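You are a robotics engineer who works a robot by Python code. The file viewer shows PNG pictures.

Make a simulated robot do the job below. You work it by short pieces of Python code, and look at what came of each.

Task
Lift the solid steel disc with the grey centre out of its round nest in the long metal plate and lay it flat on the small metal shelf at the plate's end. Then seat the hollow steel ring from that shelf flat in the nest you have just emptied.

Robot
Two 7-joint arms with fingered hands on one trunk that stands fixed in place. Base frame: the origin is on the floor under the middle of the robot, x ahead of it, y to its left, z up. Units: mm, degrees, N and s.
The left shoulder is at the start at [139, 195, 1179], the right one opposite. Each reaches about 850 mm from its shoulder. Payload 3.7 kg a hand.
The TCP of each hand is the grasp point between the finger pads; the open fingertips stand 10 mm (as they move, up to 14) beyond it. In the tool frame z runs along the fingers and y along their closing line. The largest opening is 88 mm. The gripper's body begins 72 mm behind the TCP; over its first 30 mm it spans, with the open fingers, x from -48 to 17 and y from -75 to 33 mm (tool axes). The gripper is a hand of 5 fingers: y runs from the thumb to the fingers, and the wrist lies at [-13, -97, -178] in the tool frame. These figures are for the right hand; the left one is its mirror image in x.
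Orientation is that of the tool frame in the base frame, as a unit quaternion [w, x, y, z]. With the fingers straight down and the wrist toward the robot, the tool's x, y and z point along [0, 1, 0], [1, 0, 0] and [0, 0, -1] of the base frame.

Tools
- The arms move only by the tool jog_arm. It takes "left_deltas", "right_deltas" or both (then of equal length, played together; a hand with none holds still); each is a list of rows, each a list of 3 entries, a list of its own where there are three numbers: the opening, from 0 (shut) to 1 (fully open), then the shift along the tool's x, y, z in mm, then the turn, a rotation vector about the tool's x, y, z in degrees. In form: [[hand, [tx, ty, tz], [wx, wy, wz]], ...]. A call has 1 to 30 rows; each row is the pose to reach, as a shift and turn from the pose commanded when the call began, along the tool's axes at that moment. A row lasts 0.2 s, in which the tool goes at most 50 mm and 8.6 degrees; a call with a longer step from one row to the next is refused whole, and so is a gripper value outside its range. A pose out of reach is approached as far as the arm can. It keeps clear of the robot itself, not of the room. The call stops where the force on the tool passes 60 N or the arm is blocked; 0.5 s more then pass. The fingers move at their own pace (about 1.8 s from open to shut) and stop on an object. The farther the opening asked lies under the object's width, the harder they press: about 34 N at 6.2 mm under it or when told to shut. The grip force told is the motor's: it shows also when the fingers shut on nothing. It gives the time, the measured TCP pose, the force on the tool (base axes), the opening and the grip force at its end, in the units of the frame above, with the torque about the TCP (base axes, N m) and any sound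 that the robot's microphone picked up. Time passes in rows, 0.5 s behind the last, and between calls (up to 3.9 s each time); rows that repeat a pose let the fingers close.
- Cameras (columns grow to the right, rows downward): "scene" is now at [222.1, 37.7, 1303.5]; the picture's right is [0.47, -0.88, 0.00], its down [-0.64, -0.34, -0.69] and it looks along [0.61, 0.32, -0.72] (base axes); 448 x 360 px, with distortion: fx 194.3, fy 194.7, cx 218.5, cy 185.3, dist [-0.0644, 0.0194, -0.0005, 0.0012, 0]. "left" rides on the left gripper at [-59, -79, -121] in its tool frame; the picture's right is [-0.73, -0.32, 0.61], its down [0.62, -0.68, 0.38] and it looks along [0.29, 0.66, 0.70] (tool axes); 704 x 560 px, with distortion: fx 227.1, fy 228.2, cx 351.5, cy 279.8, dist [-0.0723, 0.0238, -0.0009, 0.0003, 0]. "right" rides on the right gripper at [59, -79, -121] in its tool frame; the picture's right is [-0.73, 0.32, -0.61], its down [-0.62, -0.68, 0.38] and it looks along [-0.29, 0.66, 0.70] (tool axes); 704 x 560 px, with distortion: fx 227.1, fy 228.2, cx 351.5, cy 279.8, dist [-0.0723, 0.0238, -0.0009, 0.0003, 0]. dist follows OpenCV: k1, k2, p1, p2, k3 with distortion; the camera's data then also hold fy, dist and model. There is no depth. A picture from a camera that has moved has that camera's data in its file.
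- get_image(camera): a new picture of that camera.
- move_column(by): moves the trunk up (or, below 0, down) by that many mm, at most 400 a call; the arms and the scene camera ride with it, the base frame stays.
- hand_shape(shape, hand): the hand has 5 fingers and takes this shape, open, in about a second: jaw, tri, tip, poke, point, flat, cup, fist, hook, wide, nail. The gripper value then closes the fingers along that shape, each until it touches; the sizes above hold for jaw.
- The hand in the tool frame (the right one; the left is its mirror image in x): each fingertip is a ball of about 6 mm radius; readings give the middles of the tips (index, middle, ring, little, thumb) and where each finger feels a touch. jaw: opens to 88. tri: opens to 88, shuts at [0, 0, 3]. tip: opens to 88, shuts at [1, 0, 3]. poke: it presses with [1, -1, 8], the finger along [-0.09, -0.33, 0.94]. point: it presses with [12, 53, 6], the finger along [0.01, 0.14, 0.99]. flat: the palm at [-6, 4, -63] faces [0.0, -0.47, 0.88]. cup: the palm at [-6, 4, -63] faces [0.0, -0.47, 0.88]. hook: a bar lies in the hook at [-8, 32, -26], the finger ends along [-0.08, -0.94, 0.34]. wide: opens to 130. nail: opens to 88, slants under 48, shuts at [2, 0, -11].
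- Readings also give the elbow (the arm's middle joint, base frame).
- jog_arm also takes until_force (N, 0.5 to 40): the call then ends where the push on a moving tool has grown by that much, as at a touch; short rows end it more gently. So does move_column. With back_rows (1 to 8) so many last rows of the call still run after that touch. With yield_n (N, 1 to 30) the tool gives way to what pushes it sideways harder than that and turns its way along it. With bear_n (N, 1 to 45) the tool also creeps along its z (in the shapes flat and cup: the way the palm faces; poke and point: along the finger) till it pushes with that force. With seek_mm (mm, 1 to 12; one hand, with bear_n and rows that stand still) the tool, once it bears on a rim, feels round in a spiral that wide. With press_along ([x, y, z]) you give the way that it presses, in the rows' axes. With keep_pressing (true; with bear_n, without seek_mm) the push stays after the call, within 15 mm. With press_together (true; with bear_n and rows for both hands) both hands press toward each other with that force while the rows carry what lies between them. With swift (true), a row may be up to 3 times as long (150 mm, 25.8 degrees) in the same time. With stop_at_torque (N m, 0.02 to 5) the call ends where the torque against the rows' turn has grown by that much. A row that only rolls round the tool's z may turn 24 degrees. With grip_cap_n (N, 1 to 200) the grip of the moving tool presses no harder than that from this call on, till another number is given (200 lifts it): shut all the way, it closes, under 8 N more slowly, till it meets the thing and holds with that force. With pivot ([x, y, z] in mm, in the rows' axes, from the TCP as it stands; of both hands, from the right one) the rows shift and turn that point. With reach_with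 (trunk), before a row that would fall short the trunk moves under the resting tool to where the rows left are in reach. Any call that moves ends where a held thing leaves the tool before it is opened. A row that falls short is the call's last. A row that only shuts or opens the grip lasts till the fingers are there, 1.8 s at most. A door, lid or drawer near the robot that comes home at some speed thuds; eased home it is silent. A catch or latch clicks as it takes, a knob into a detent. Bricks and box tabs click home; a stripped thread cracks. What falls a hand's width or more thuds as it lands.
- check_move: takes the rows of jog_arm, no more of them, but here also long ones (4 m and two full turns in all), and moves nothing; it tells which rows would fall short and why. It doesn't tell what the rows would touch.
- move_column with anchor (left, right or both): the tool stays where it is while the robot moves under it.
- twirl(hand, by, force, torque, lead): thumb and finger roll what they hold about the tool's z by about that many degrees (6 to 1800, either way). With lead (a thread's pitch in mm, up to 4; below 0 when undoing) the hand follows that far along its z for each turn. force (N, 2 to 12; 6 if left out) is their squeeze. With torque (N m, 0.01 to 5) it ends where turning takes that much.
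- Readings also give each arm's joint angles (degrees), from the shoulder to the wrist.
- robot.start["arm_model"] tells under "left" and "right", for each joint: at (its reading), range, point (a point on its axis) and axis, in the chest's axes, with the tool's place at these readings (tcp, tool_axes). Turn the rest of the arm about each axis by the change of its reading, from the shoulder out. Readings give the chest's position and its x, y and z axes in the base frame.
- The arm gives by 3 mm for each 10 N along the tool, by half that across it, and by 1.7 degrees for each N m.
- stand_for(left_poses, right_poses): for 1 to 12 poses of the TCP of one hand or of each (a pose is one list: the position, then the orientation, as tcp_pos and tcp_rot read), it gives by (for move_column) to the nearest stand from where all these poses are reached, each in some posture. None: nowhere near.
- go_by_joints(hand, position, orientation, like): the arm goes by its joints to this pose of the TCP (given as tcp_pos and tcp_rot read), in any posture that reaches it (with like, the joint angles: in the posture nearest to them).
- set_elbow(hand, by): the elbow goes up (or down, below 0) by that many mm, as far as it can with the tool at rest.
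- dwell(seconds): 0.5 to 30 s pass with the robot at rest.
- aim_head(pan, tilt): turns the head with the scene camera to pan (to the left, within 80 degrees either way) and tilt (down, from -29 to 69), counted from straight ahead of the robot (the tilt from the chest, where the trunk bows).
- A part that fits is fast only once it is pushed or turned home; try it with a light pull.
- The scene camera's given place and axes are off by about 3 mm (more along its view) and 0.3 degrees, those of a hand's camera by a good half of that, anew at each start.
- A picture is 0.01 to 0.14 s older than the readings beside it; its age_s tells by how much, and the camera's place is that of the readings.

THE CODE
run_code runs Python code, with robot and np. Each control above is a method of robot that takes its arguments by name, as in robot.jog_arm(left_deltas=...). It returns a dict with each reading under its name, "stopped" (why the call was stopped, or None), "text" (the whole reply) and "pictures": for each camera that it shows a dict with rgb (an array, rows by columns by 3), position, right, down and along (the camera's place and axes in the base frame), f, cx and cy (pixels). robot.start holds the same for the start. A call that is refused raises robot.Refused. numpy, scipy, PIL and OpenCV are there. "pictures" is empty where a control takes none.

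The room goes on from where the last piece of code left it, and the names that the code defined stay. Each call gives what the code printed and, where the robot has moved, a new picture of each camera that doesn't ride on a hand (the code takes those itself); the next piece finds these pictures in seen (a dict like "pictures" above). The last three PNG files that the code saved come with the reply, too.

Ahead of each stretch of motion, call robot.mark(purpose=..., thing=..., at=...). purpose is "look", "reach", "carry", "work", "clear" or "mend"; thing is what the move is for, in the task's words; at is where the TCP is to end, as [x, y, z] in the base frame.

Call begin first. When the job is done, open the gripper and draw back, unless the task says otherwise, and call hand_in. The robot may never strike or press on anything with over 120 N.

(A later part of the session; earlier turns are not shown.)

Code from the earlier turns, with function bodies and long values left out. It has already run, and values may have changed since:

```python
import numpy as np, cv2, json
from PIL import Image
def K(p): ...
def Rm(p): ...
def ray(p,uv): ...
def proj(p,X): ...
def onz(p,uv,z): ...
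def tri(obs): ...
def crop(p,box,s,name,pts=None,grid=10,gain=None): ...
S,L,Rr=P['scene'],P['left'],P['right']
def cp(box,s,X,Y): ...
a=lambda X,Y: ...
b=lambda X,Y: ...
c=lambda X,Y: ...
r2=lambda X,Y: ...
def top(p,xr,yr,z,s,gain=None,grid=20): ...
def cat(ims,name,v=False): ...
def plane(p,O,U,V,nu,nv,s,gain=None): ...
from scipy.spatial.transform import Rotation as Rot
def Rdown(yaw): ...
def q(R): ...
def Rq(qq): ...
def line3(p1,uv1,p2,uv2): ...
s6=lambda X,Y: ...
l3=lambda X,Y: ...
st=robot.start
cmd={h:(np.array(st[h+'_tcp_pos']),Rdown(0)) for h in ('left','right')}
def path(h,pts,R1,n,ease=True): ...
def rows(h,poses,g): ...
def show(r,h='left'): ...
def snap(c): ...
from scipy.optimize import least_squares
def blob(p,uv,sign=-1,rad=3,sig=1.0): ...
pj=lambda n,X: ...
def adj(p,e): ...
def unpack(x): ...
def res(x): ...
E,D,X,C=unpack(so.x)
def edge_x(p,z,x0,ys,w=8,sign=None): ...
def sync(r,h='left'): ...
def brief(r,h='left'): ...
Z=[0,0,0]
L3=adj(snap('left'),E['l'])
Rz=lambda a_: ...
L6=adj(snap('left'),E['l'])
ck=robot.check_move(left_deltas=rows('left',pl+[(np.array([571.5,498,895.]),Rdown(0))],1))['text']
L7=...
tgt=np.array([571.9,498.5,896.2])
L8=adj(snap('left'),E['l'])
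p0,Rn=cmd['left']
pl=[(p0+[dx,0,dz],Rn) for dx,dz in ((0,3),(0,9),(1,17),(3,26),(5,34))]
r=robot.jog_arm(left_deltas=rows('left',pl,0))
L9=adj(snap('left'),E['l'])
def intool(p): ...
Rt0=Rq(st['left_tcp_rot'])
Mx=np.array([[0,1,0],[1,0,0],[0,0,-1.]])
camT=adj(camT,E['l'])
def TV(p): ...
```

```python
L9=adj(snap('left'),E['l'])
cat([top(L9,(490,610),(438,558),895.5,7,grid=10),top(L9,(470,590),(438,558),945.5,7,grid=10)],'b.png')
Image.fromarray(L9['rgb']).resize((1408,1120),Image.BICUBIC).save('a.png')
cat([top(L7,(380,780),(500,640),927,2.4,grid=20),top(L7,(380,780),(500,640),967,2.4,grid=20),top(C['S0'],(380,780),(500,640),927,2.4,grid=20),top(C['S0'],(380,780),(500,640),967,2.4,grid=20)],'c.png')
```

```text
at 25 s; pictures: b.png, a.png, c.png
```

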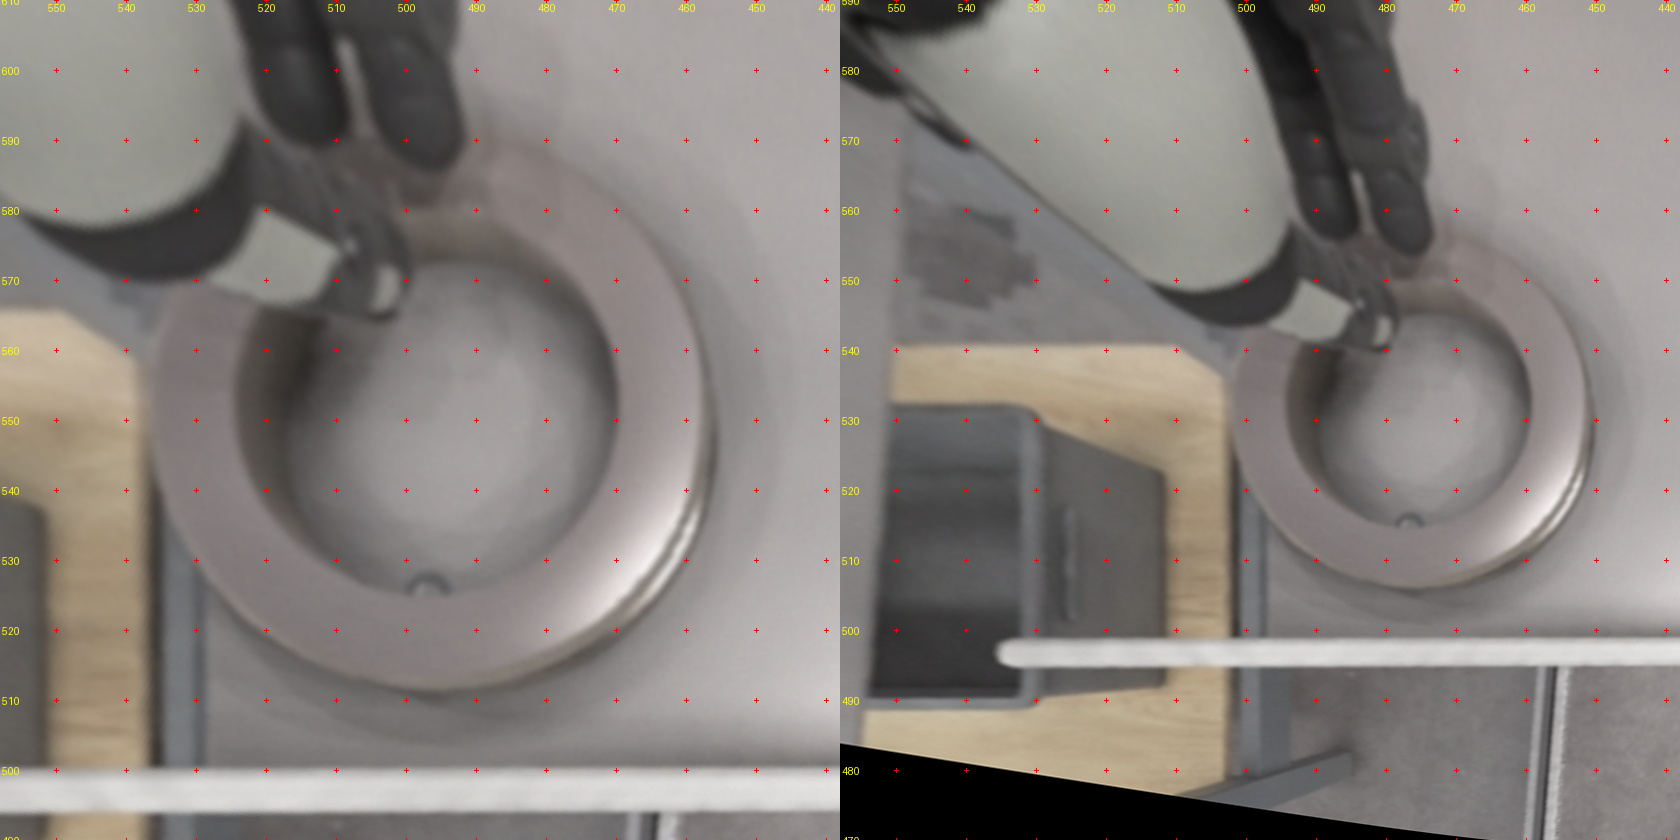

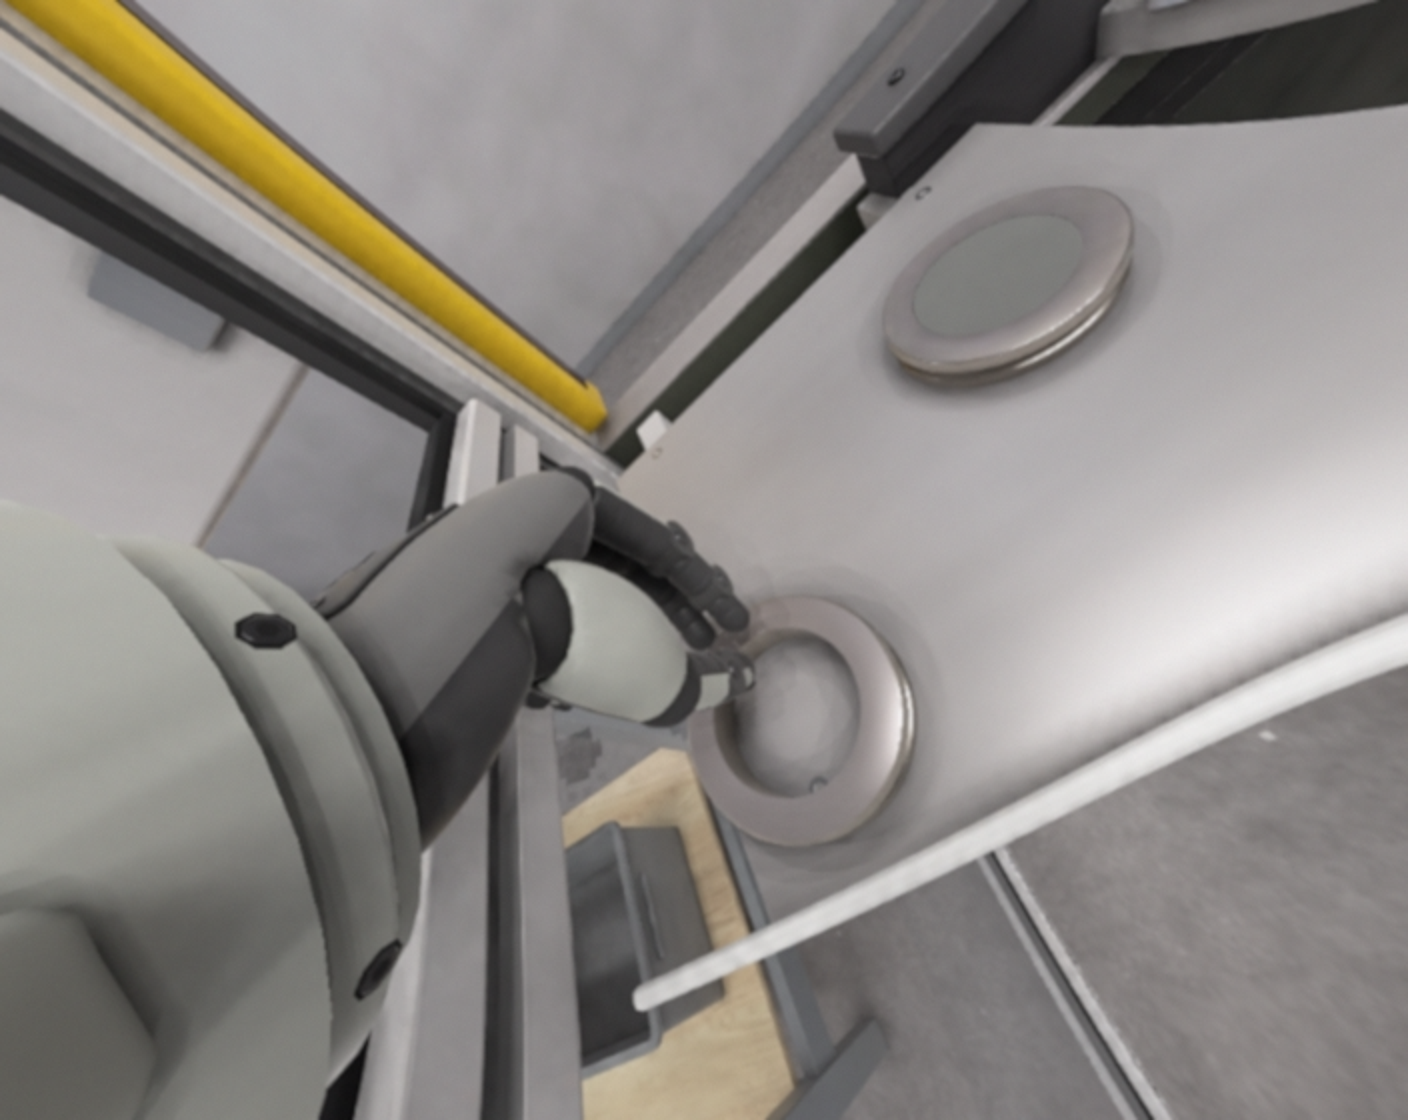

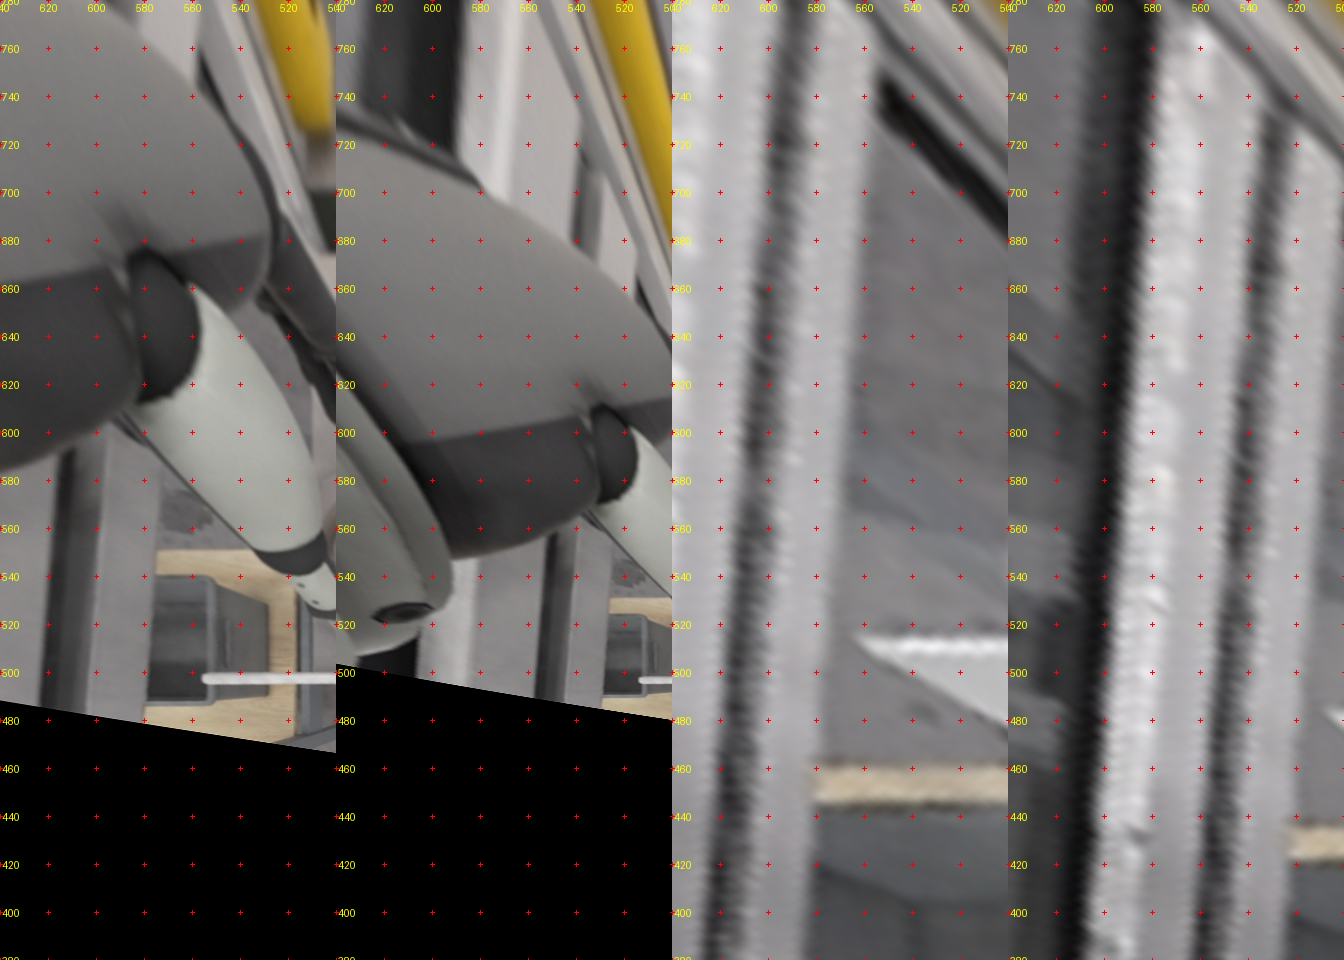

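```python
robot.mark(purpose='mend',thing='hollow steel ring',at=[551.6,496.4,894.5])
pl=path('left',[(562,497.5,915),(551.8,496.4,910)],Rdown(40),9); pl+=[pl[-1]]
ck=robot.check_move(left_deltas=rows('left',pl+[(np.array([551.8,496.4,890.]),Rdown(40))],1))['text'];print(ck)
if ck.startswith('every row'):
    r=robot.jog_arm(left_deltas=rows('left',pl,1));brief(r);sync(r)
    L10=adj(snap('left'),E['l'])
    Image.fromarray(L10['rgb']).resize((1408,1120),Image.BICUBIC).save('a.png')
    top(L10,(490,610),(438,558),895.5,7,grid=10).save('b.png')
```

```text
every row is in reach
left fingertips at the last pose, as now bent (base frame): [[563.0, 496.0, 886.0], [557.0, 509.0, 887.0], [534.0, 508.0, 937.0], [527.0, 515.0, 942.0], [547.0, 492.0, 887.0]]
clock: 27.1
left_tcp_pos: [550.3, 495.7, 908.9]
left_tcp_rot: [-0.001, 0.421, 0.907, 0.001]
left_ft_force: [-0.4, 0.2, -0.5]
left_torque: [0.0, -0.04, 0.02]
left_opening: 81.8
left_grasp_force: 0.0
left_shape: tri
left_fingertips: [[-7.2, 45.9, 3.3], [7.2, 50.2, 2.5], [21.0, -5.8, -47.1], [32.0, -6.5, -52.3], [0.3, -50.2, 1.0]]
left_joint angles: [-31.4, 95.2, 29.9, 108.5, 48.2, -58.5, 79.8]
left_elbow: [191.1, 525.8, 1189.2]
left joints allow a turn about the tool's z of: [200.0, -130.0]
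chest position: [119.4, -1.1, 1185.5]
at 28 s; pictures: scene, a.png, b.png
```

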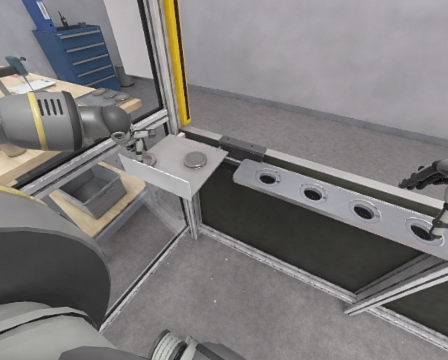

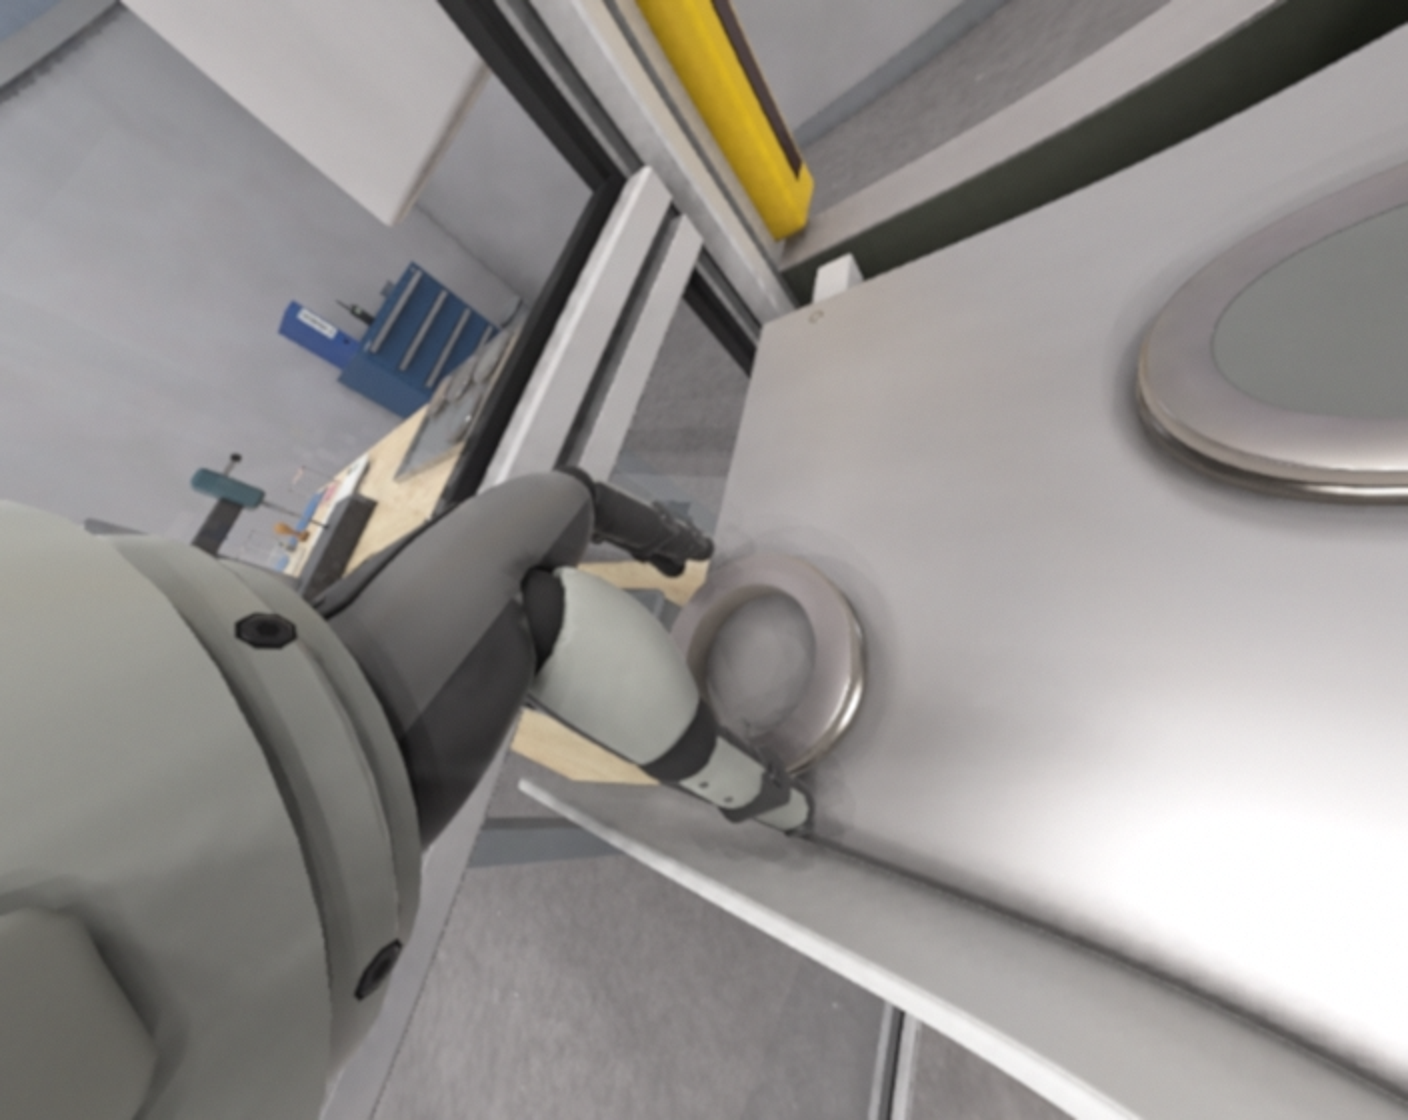

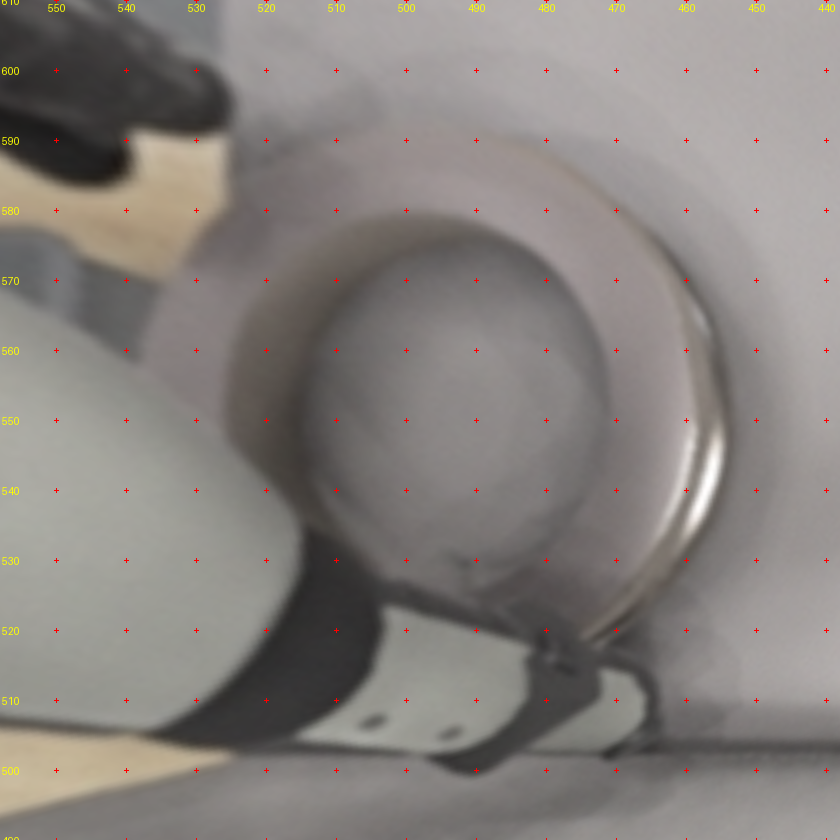

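```python
p0,Rn=cmd['left']
pl=[(np.array([552.1,498.1,z]),Rn) for z in (906,902,898.5,895.5,893.5,892,890.5,889)]
pl+=[(pl[-1][0]+[0,0,2.5],Rn)]
r=robot.jog_arm(left_deltas=rows('left',pl,1),until_force=2.5,back_rows=1);brief(r);sync(r)
L11=adj(snap('left'),E['l'])
crop(L11,(300,220,500,440),5,'b.png')
cat([top(TV(p),(-55,55),(-55,45),z,6,grid=10) for p,z in ((L6,-1.5),(L8,-1.5),(L11,895.5-r['left_tcp_pos'][2]))],'a.png')
```

```text
clock: 31.8
left_tcp_pos: [554.1, 498.2, 892.9]
left_tcp_rot: [-0.001, 0.422, 0.907, 0.002]
left_ft_force: [0.2, -0.1, 0.2]
left_torque: [0.06, -0.05, -0.02]
left_opening: 81.8
left_grasp_force: 0.2
left_shape: tri
left_fingertips: [[-6.4, 48.4, 2.3], [7.2, 50.2, 2.5], [21.0, -5.8, -47.1], [32.0, -6.5, -52.3], [-0.3, -51.0, 0.9]]
left_touch: [-, [5.2, 51.6, 10.1], -, -, -]
left_joint angles: [-34.0, 97.4, 28.6, 106.9, 46.9, -55.1, 82.9]
left_elbow: [200.7, 523.0, 1192.9]
left joints allow a turn about the tool's z of: [200.0, -150.0]
chest position: [119.3, -1.1, 1185.4]
stopped in row 9 (left hand): the force on the tool changed by as much as was asked; the commanded pose now lies on the row's line, as far along as the tool got
at 32 s; pictures: scene, b.png, a.png
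```

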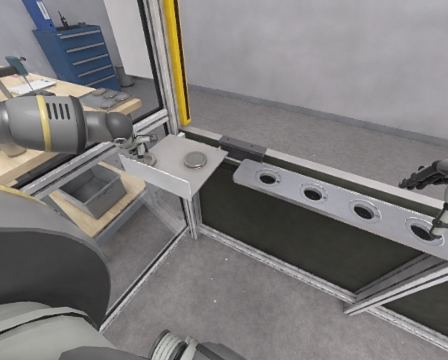

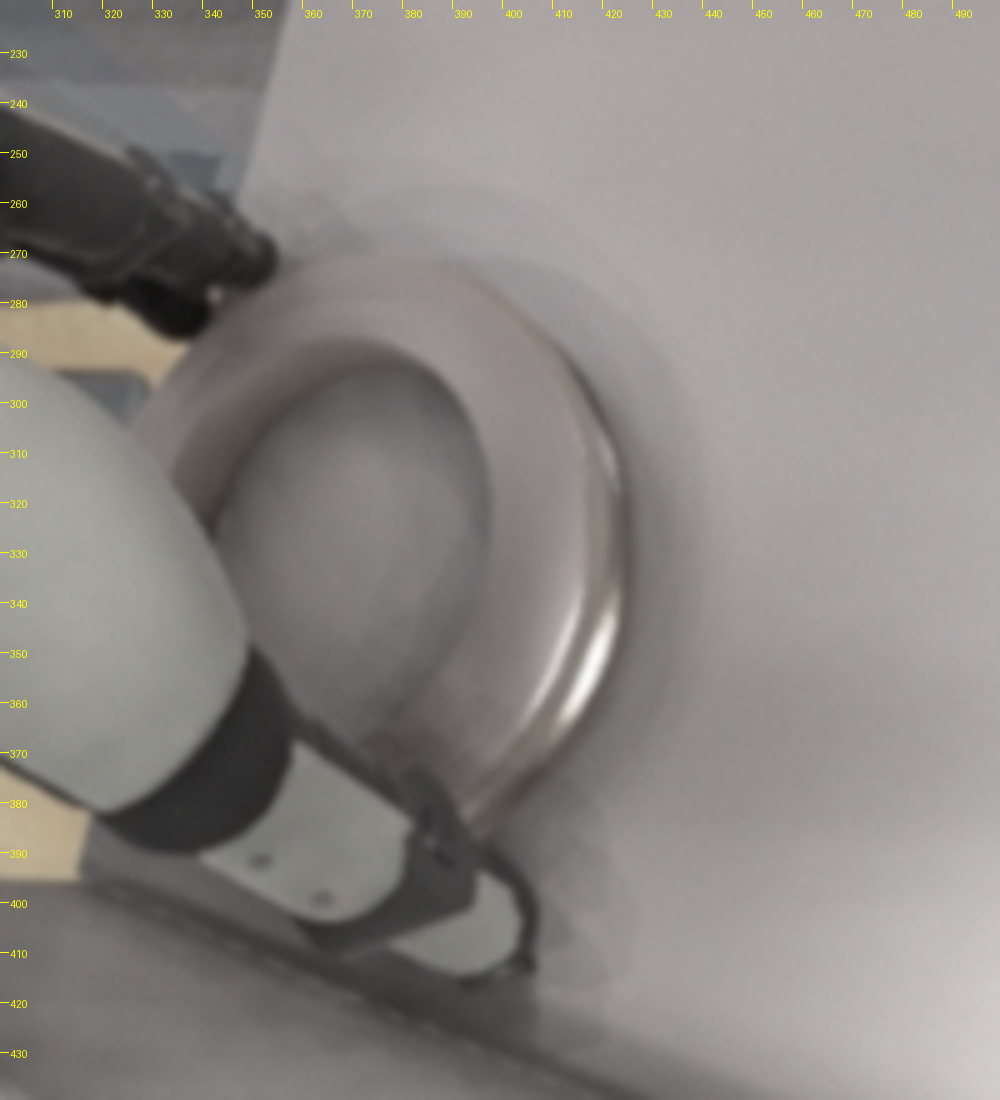

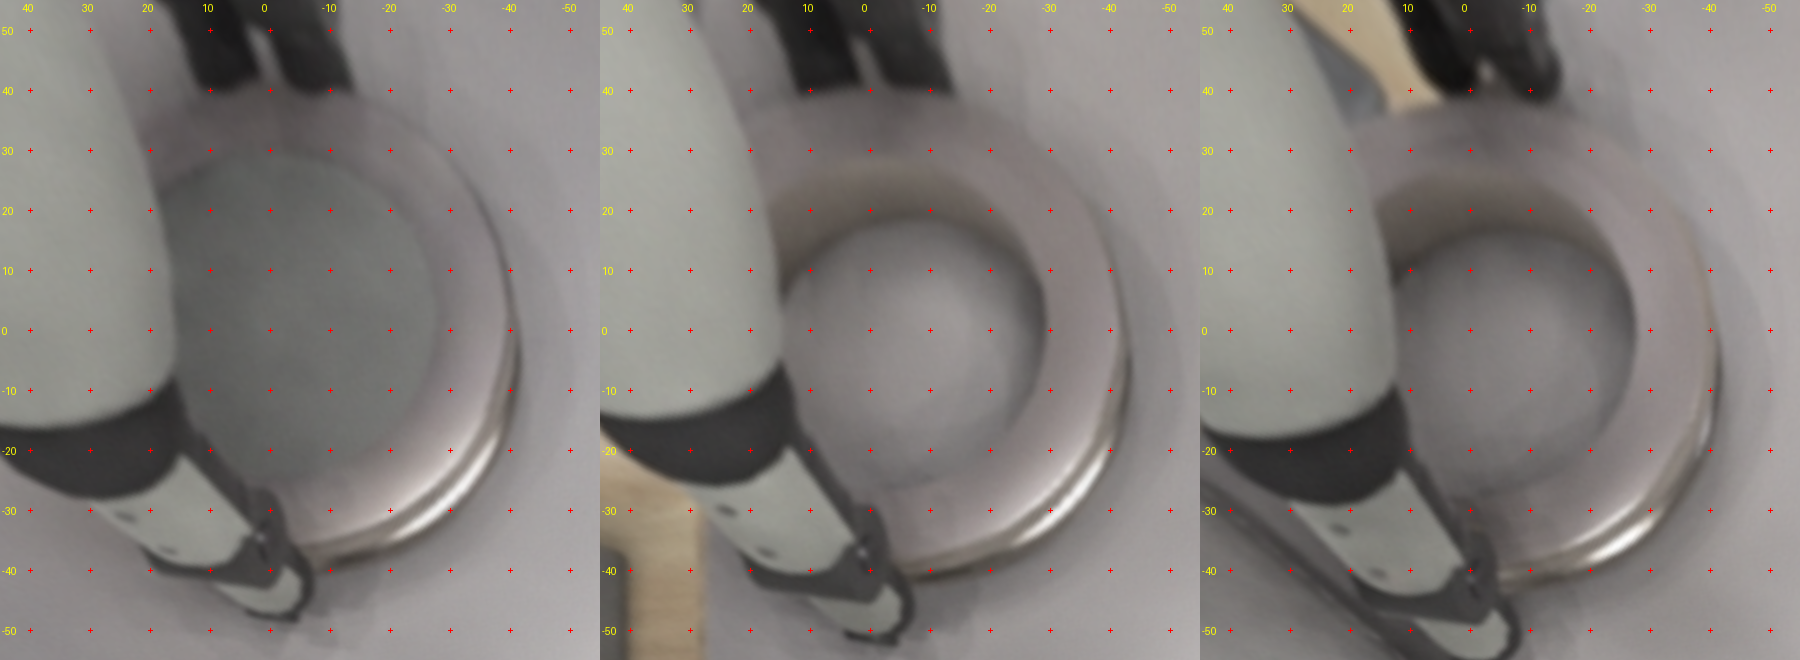

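```python
d=[0,-4,-2]
r=robot.jog_arm(left_deltas=[[1,[0,-2,-2],Z],[1,d,Z],[0,d,Z],[0,d,Z],[0,d,Z]],grip_cap_n=18);brief(r);sync(r)
L12=adj(snap('left'),E['l'])
crop(L12,(300,220,500,440),5,'b.png')
```

```text
clock: 36.2
left_tcp_pos: [550.6, 497.1, 894.9]
left_tcp_rot: [-0.002, 0.422, 0.907, 0.001]
left_ft_force: [-0.5, -0.2, -0.6]
left_mean force: [-0.27, 0.2, 0.09]
left_torque: [-0.02, 0.02, 0.0]
left_opening: 75.2
left_grasp_force: 18.1
left_shape: tri
left_fingertips: [[-7.5, 42.2, 3.6], [7.0, 41.7, 2.8], [20.6, -5.3, -50.2], [29.8, -6.5, -54.9], [1.3, -41.5, 3.0]]
left_touch: [[-7.2, 38.5, -4.0], [7.3, 39.3, 3.6], -, -, [0.4, -37.7, -0.8]]
left_joint angles: [-33.4, 96.6, 28.6, 107.8, 46.8, -56.1, 82.5]
left_elbow: [196.7, 523.6, 1191.2]
left joints allow a turn about the tool's z of: [200.0, -150.0]
chest position: [119.4, -1.0, 1185.4]
at 36 s; pictures: scene, b.png
```

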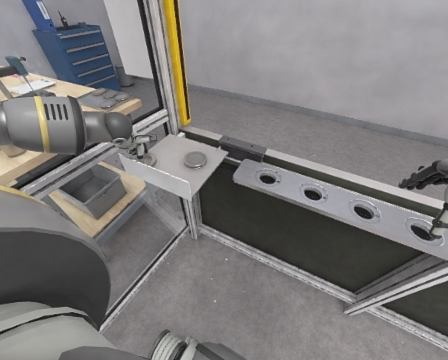

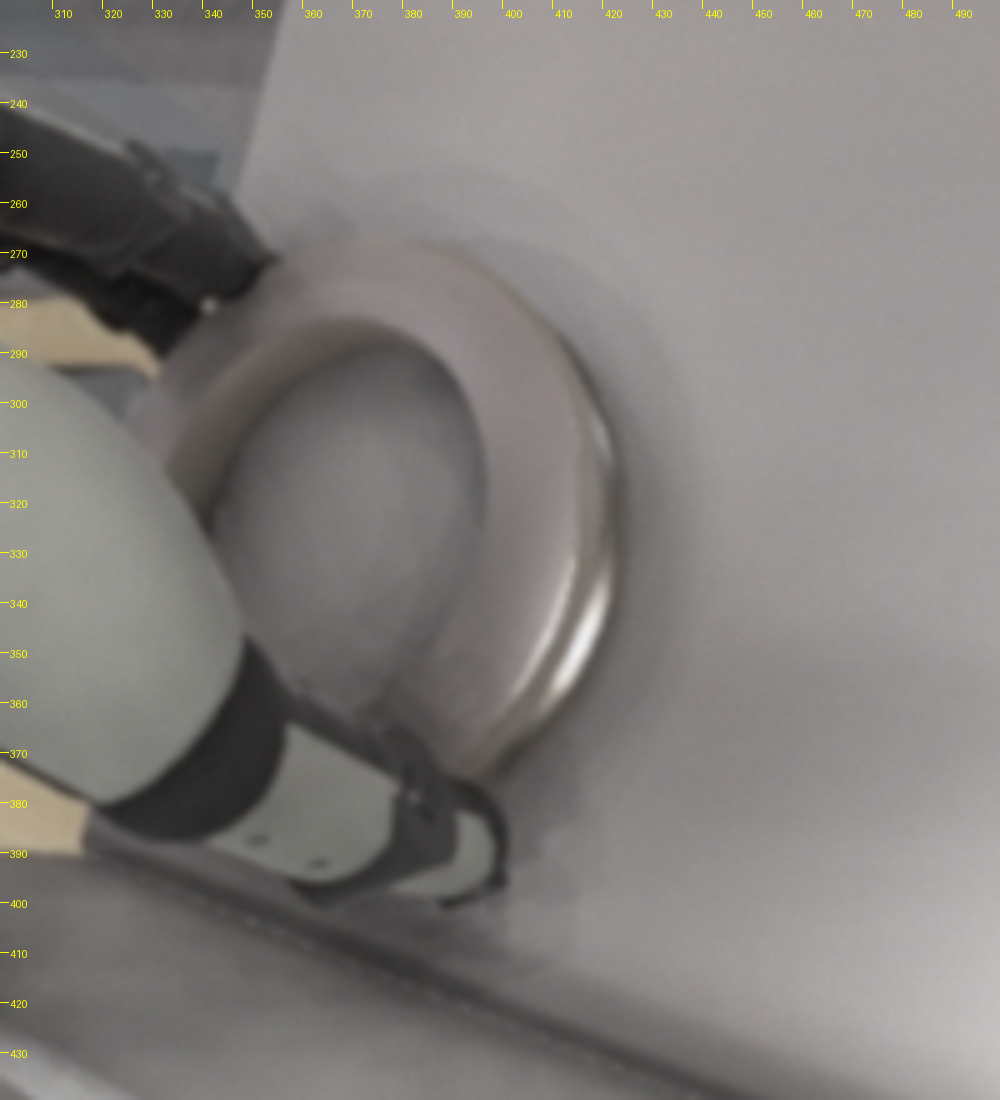

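```python
grasp_ring=cmd['left']
robot.mark(purpose='carry',thing='hollow steel ring',at=[681,104,893])
p0,Rn=cmd['left']
pl=[(p0+[dx,0,dz],Rn) for dx,dz in ((0,2),(0,6),(1,12),(3,19),(6,26),(9,31))]
r=robot.jog_arm(left_deltas=rows('left',pl,0));brief(r);sync(r)
L13=adj(snap('left'),E['l'])
crop(L13,(300,220,500,440),5,'b.png')
cat([top(TV(p),(-55,55),(-55,45),z,6,grid=10) for p,z in ((L3,-1.5),(L12,0.6),(L13,0.6))],'a.png')
```

```text
clock: 37.8
left_tcp_pos: [559.0, 495.3, 927.2]
left_tcp_rot: [-0.002, 0.422, 0.907, 0.001]
left_ft_force: [0.8, -0.5, -2.1]
left_torque: [0.02, 0.03, -0.01]
left_opening: 72.2
left_grasp_force: 17.8
left_shape: tri
left_fingertips: [[-9.0, 44.2, 2.9], [7.7, 39.8, 2.6], [21.2, -4.1, -55.0], [31.6, -4.4, -59.2], [-0.3, -40.0, 2.4]]
left_touch: [[-8.0, 39.4, 2.1], [7.3, 36.9, 2.8], -, -, [0.1, -36.8, 1.3]]
left_joint angles: [-29.4, 96.4, 30.2, 107.8, 50.9, -59.7, 78.0]
left_elbow: [194.5, 526.0, 1194.9]
left joints allow a turn about the tool's z of: [200.0, -150.0]
chest position: [119.6, -0.9, 1185.4]
at 38 s; pictures: scene, b.png, a.png
```

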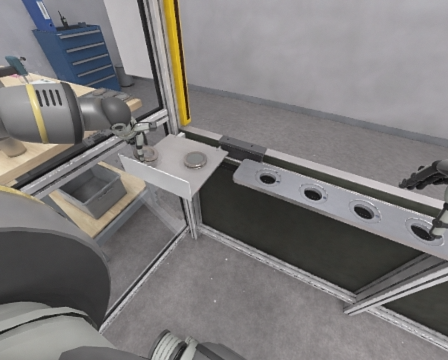

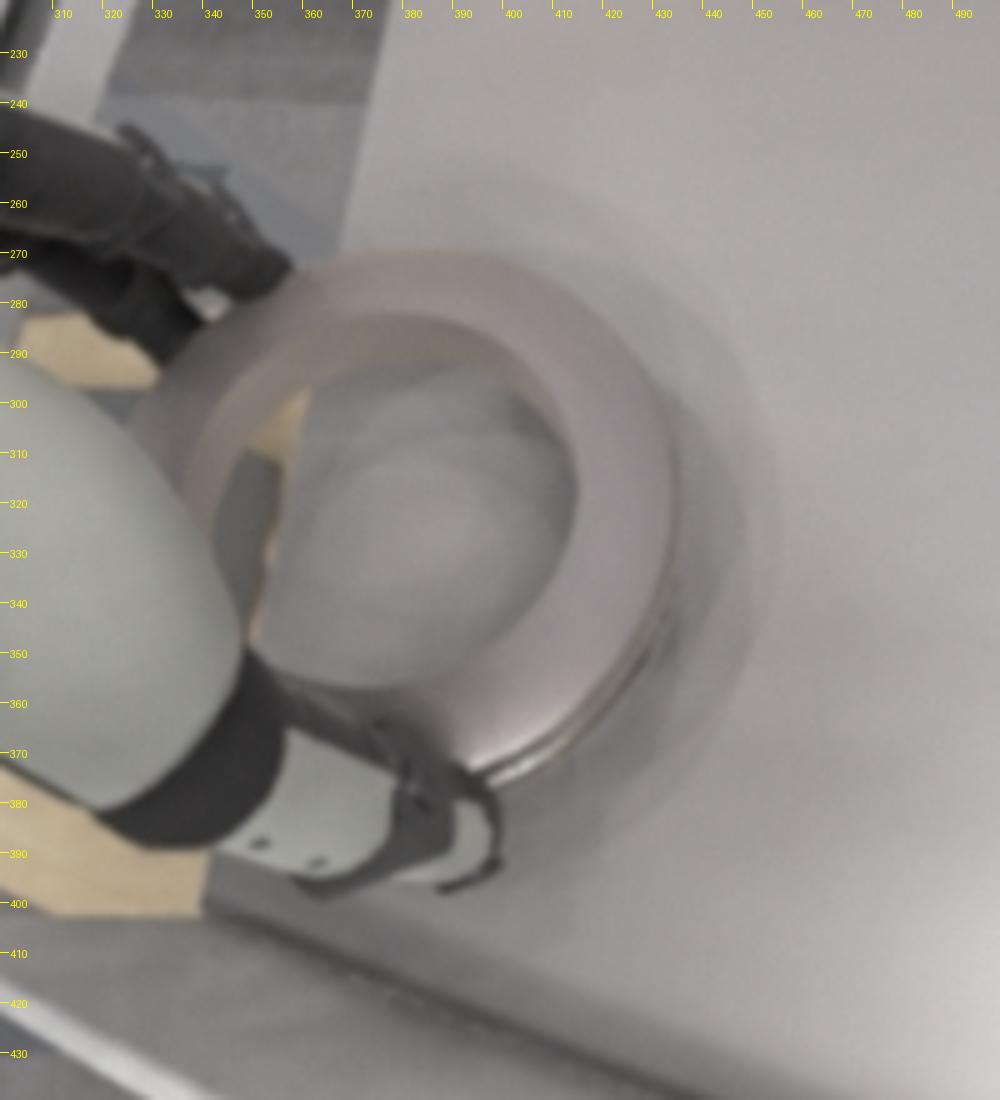

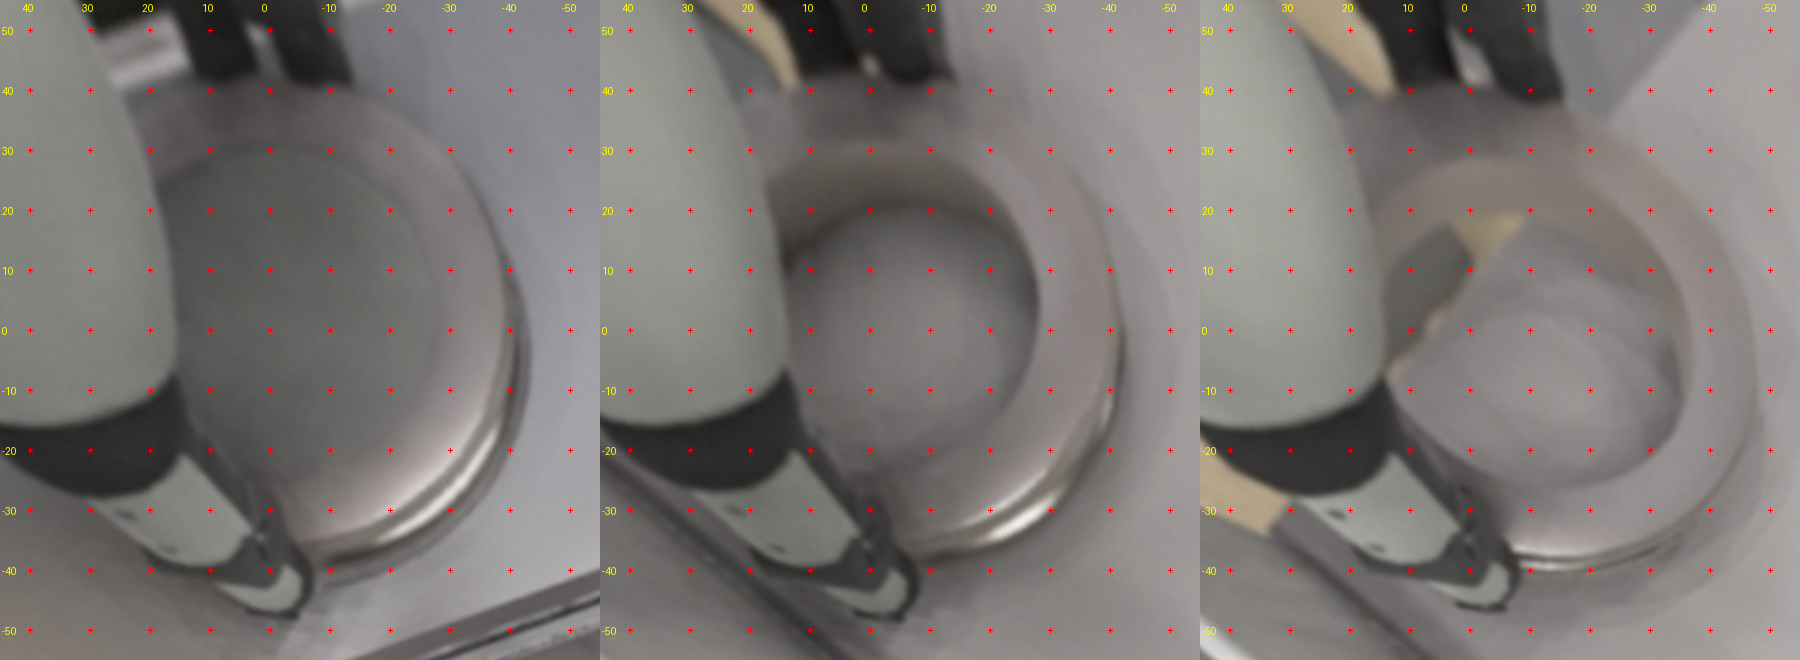

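```python
r_=robot.get_image(camera='left');print({k:v for k,v in r_.items() if k not in('pictures',)})
L14=adj(r_['pictures']['left'],E['l'])
crop(L13,(320,255,450,400),7,'a.png',gain=(70,180))
crop(L14,(320,255,450,400),7,'b.png',gain=(70,180))
S14=adj(snap('scene'),E['s'])
crop(S14,(110,115,190,185),12,'c.png')
print(np.abs(L14['rgb'].astype(int)-L13['rgb'])[260:390,330:440].mean())
```

```text
{'stopped': None, 'text': 'taken', 'taken': ''}
14.93878787878788
at 38 s; pictures: a.png, b.png, c.png
```

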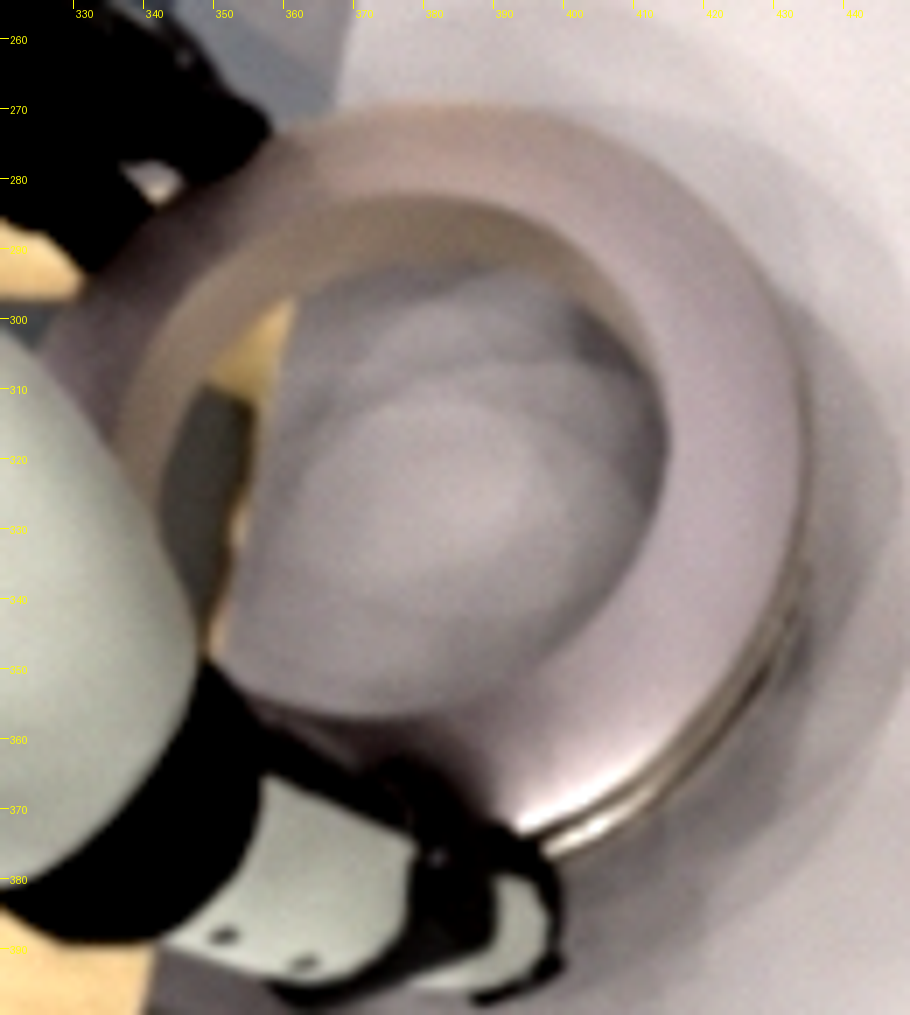

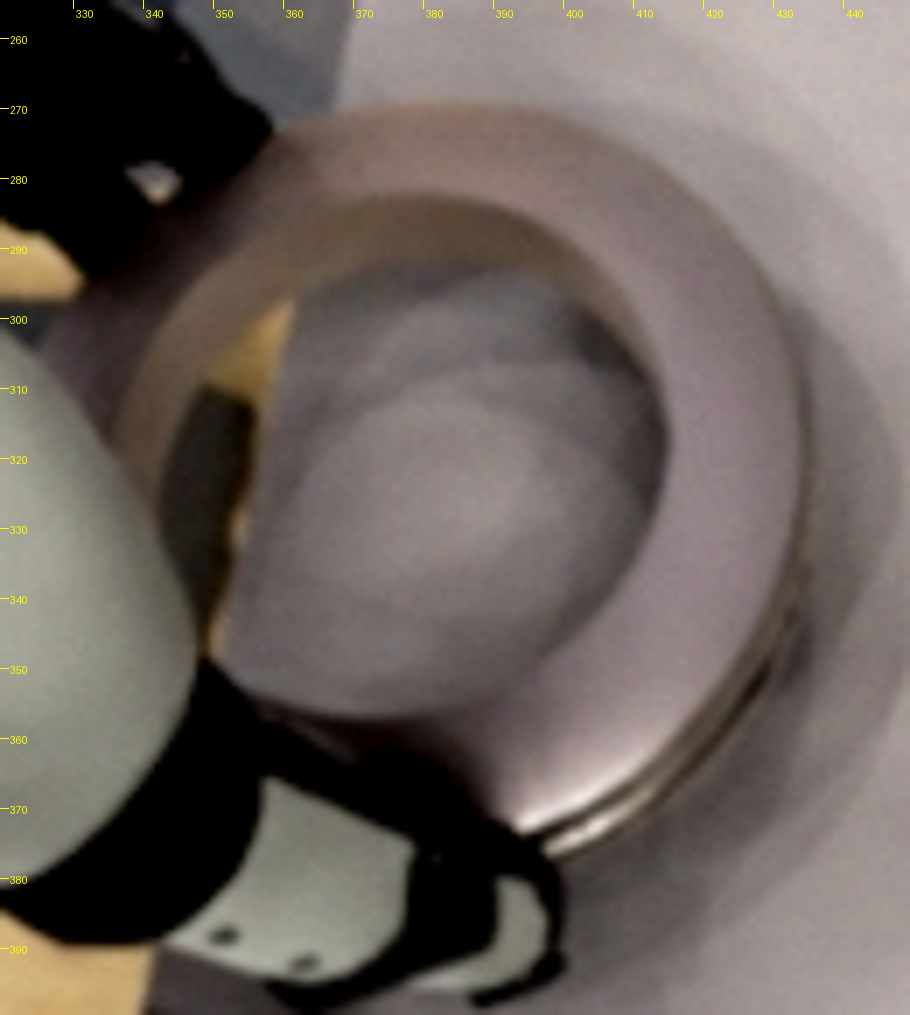

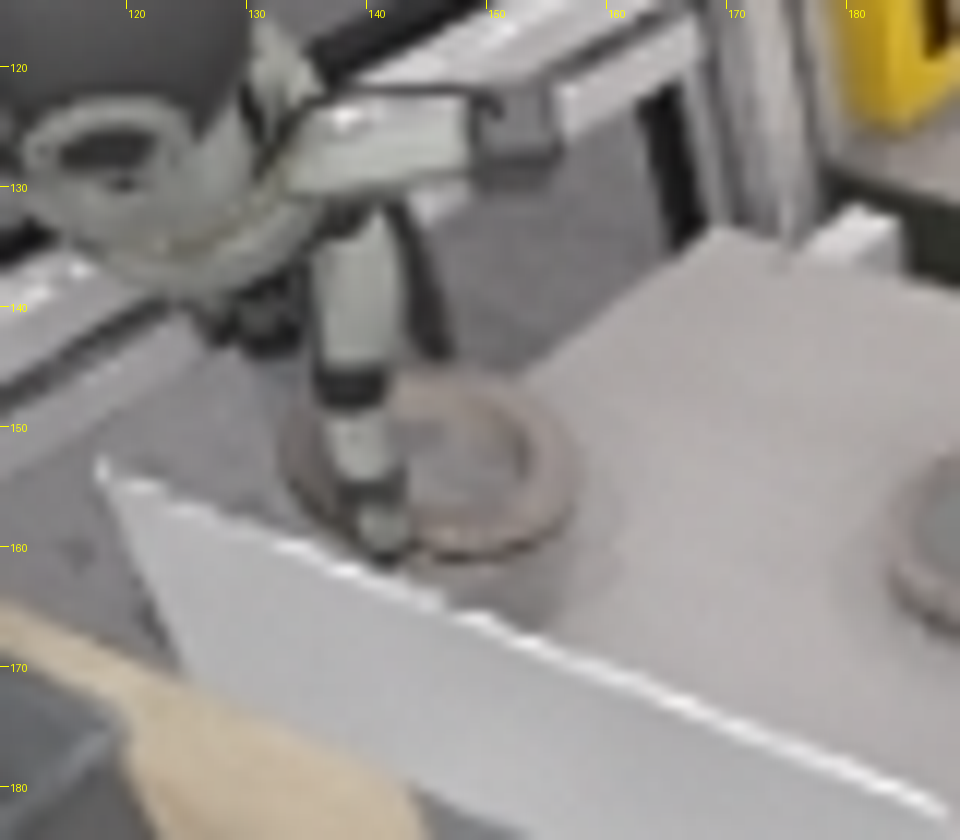

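```python
def fitcirc(p,sets,x0,free_t=False):
    # sets: list of (uv array, radius, depth below top)
    def f(x):
        cc=x[:3];n=Rot.from_rotvec([x[3],x[4],0],degrees=True).apply([0,0,1]);o=[]
        for uv,rad,dz in sets:
            d=ray(p,uv);c2=cc-n*dz
            t=((c2-p['position'])@n)/(d@n);Q=p['position']+d*t[:,None]
            o+=list(np.linalg.norm(Q-c2,axis=1)-rad)
        return np.array(o)
    s_=least_squares(f,x0);return s_.x.round(1),np.sqrt(np.mean(s_.fun**2)).round(2)
k7=lambda pts:np.array([cp((320,255),7,*p_) for p_ in pts])
tp=k7([(120,430),(160,335),(230,257),(330,205),(420,192),(520,208),(600,265),(655,360),(668,440),(655,530),(610,605),(540,662),(450,703),(370,716),(290,708)])
bt=k7([(160,500),(175,440),(205,383),(250,332),(300,295),(380,267),(450,262),(530,275),(600,320),(645,375)])
for th in (10,11,12):
    print(th,fitcirc(camT,[(tp,27.4,0),(bt,27.4,th)],[0,0,0,10,0]))
print(fitcirc(camT,[(tp,27.4,0)],[0,0,0,10,0]))
# same on the picture taken before the lift, ring flat on the shelf
k5=lambda pts:np.array([cp((300,220),5,*p_) for p_ in pts])
crop(L12,(320,255,450,400),7,'a.png',gain=(70,180))
```

```text
10 (array([ 3.1, -9.4, -3.6, 20.2,  2.2]), np.float64(0.78))
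11 (array([ 3.4, -9.3, -4. , 20.5,  1.2]), np.float64(0.58))
12 (array([ 3.7, -9.2, -4.5, 20.7, -0. ]), np.float64(0.41))
(array([ 4.5, -8.9, -5.8, 20.1, -2.8]), np.float64(0.22))
at 38 s; pictures: a.png
```

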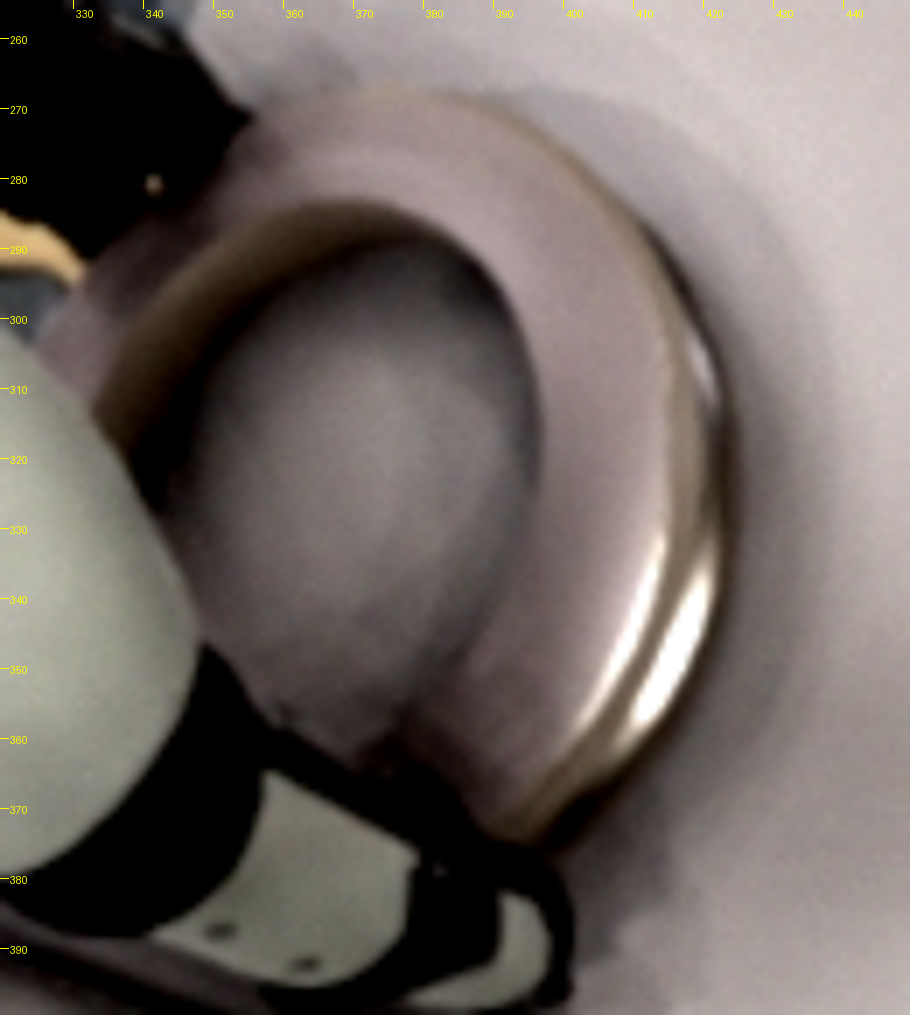

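```python
crop(L11,(320,255,450,400),7,'a.png',gain=(70,180))
crop(L8,(320,255,450,400),7,'b.png',gain=(70,180))
crop(L7,(420,85,580,210),8,'c.png',gain=(60,220))
tp12=k7([(95,410),(130,350),(190,280),(260,222),(340,200),(420,218),(490,275),(530,360),(541,440),(530,530)])
bt12=k7([(175,470),(200,380),(260,305),(330,255),(400,238),(460,255)])
print(fitcirc(camT,[(tp12,27.4,0)],[0,0,0,0,0]))
for th in (10,12,14):print(th,fitcirc(camT,[(tp12,27.4,0),(bt12,27.4,th)],[0,0,0,0,0]))
```

```text
(array([-10.7,  -6.3,  19.4,  -6. ,   7.3]), np.float64(0.22))
10 (array([-9. , -5.3, 15.8, -8. ,  3.8]), np.float64(0.62))
12 (array([ 1.1, -1.6,  2.9, -3.8, -0.1]), np.float64(0.52))
14 (array([ 7.8,  1. , -5.8, -0.8, -3.7]), np.float64(0.52))
at 38 s; pictures: a.png, b.png, c.png
```

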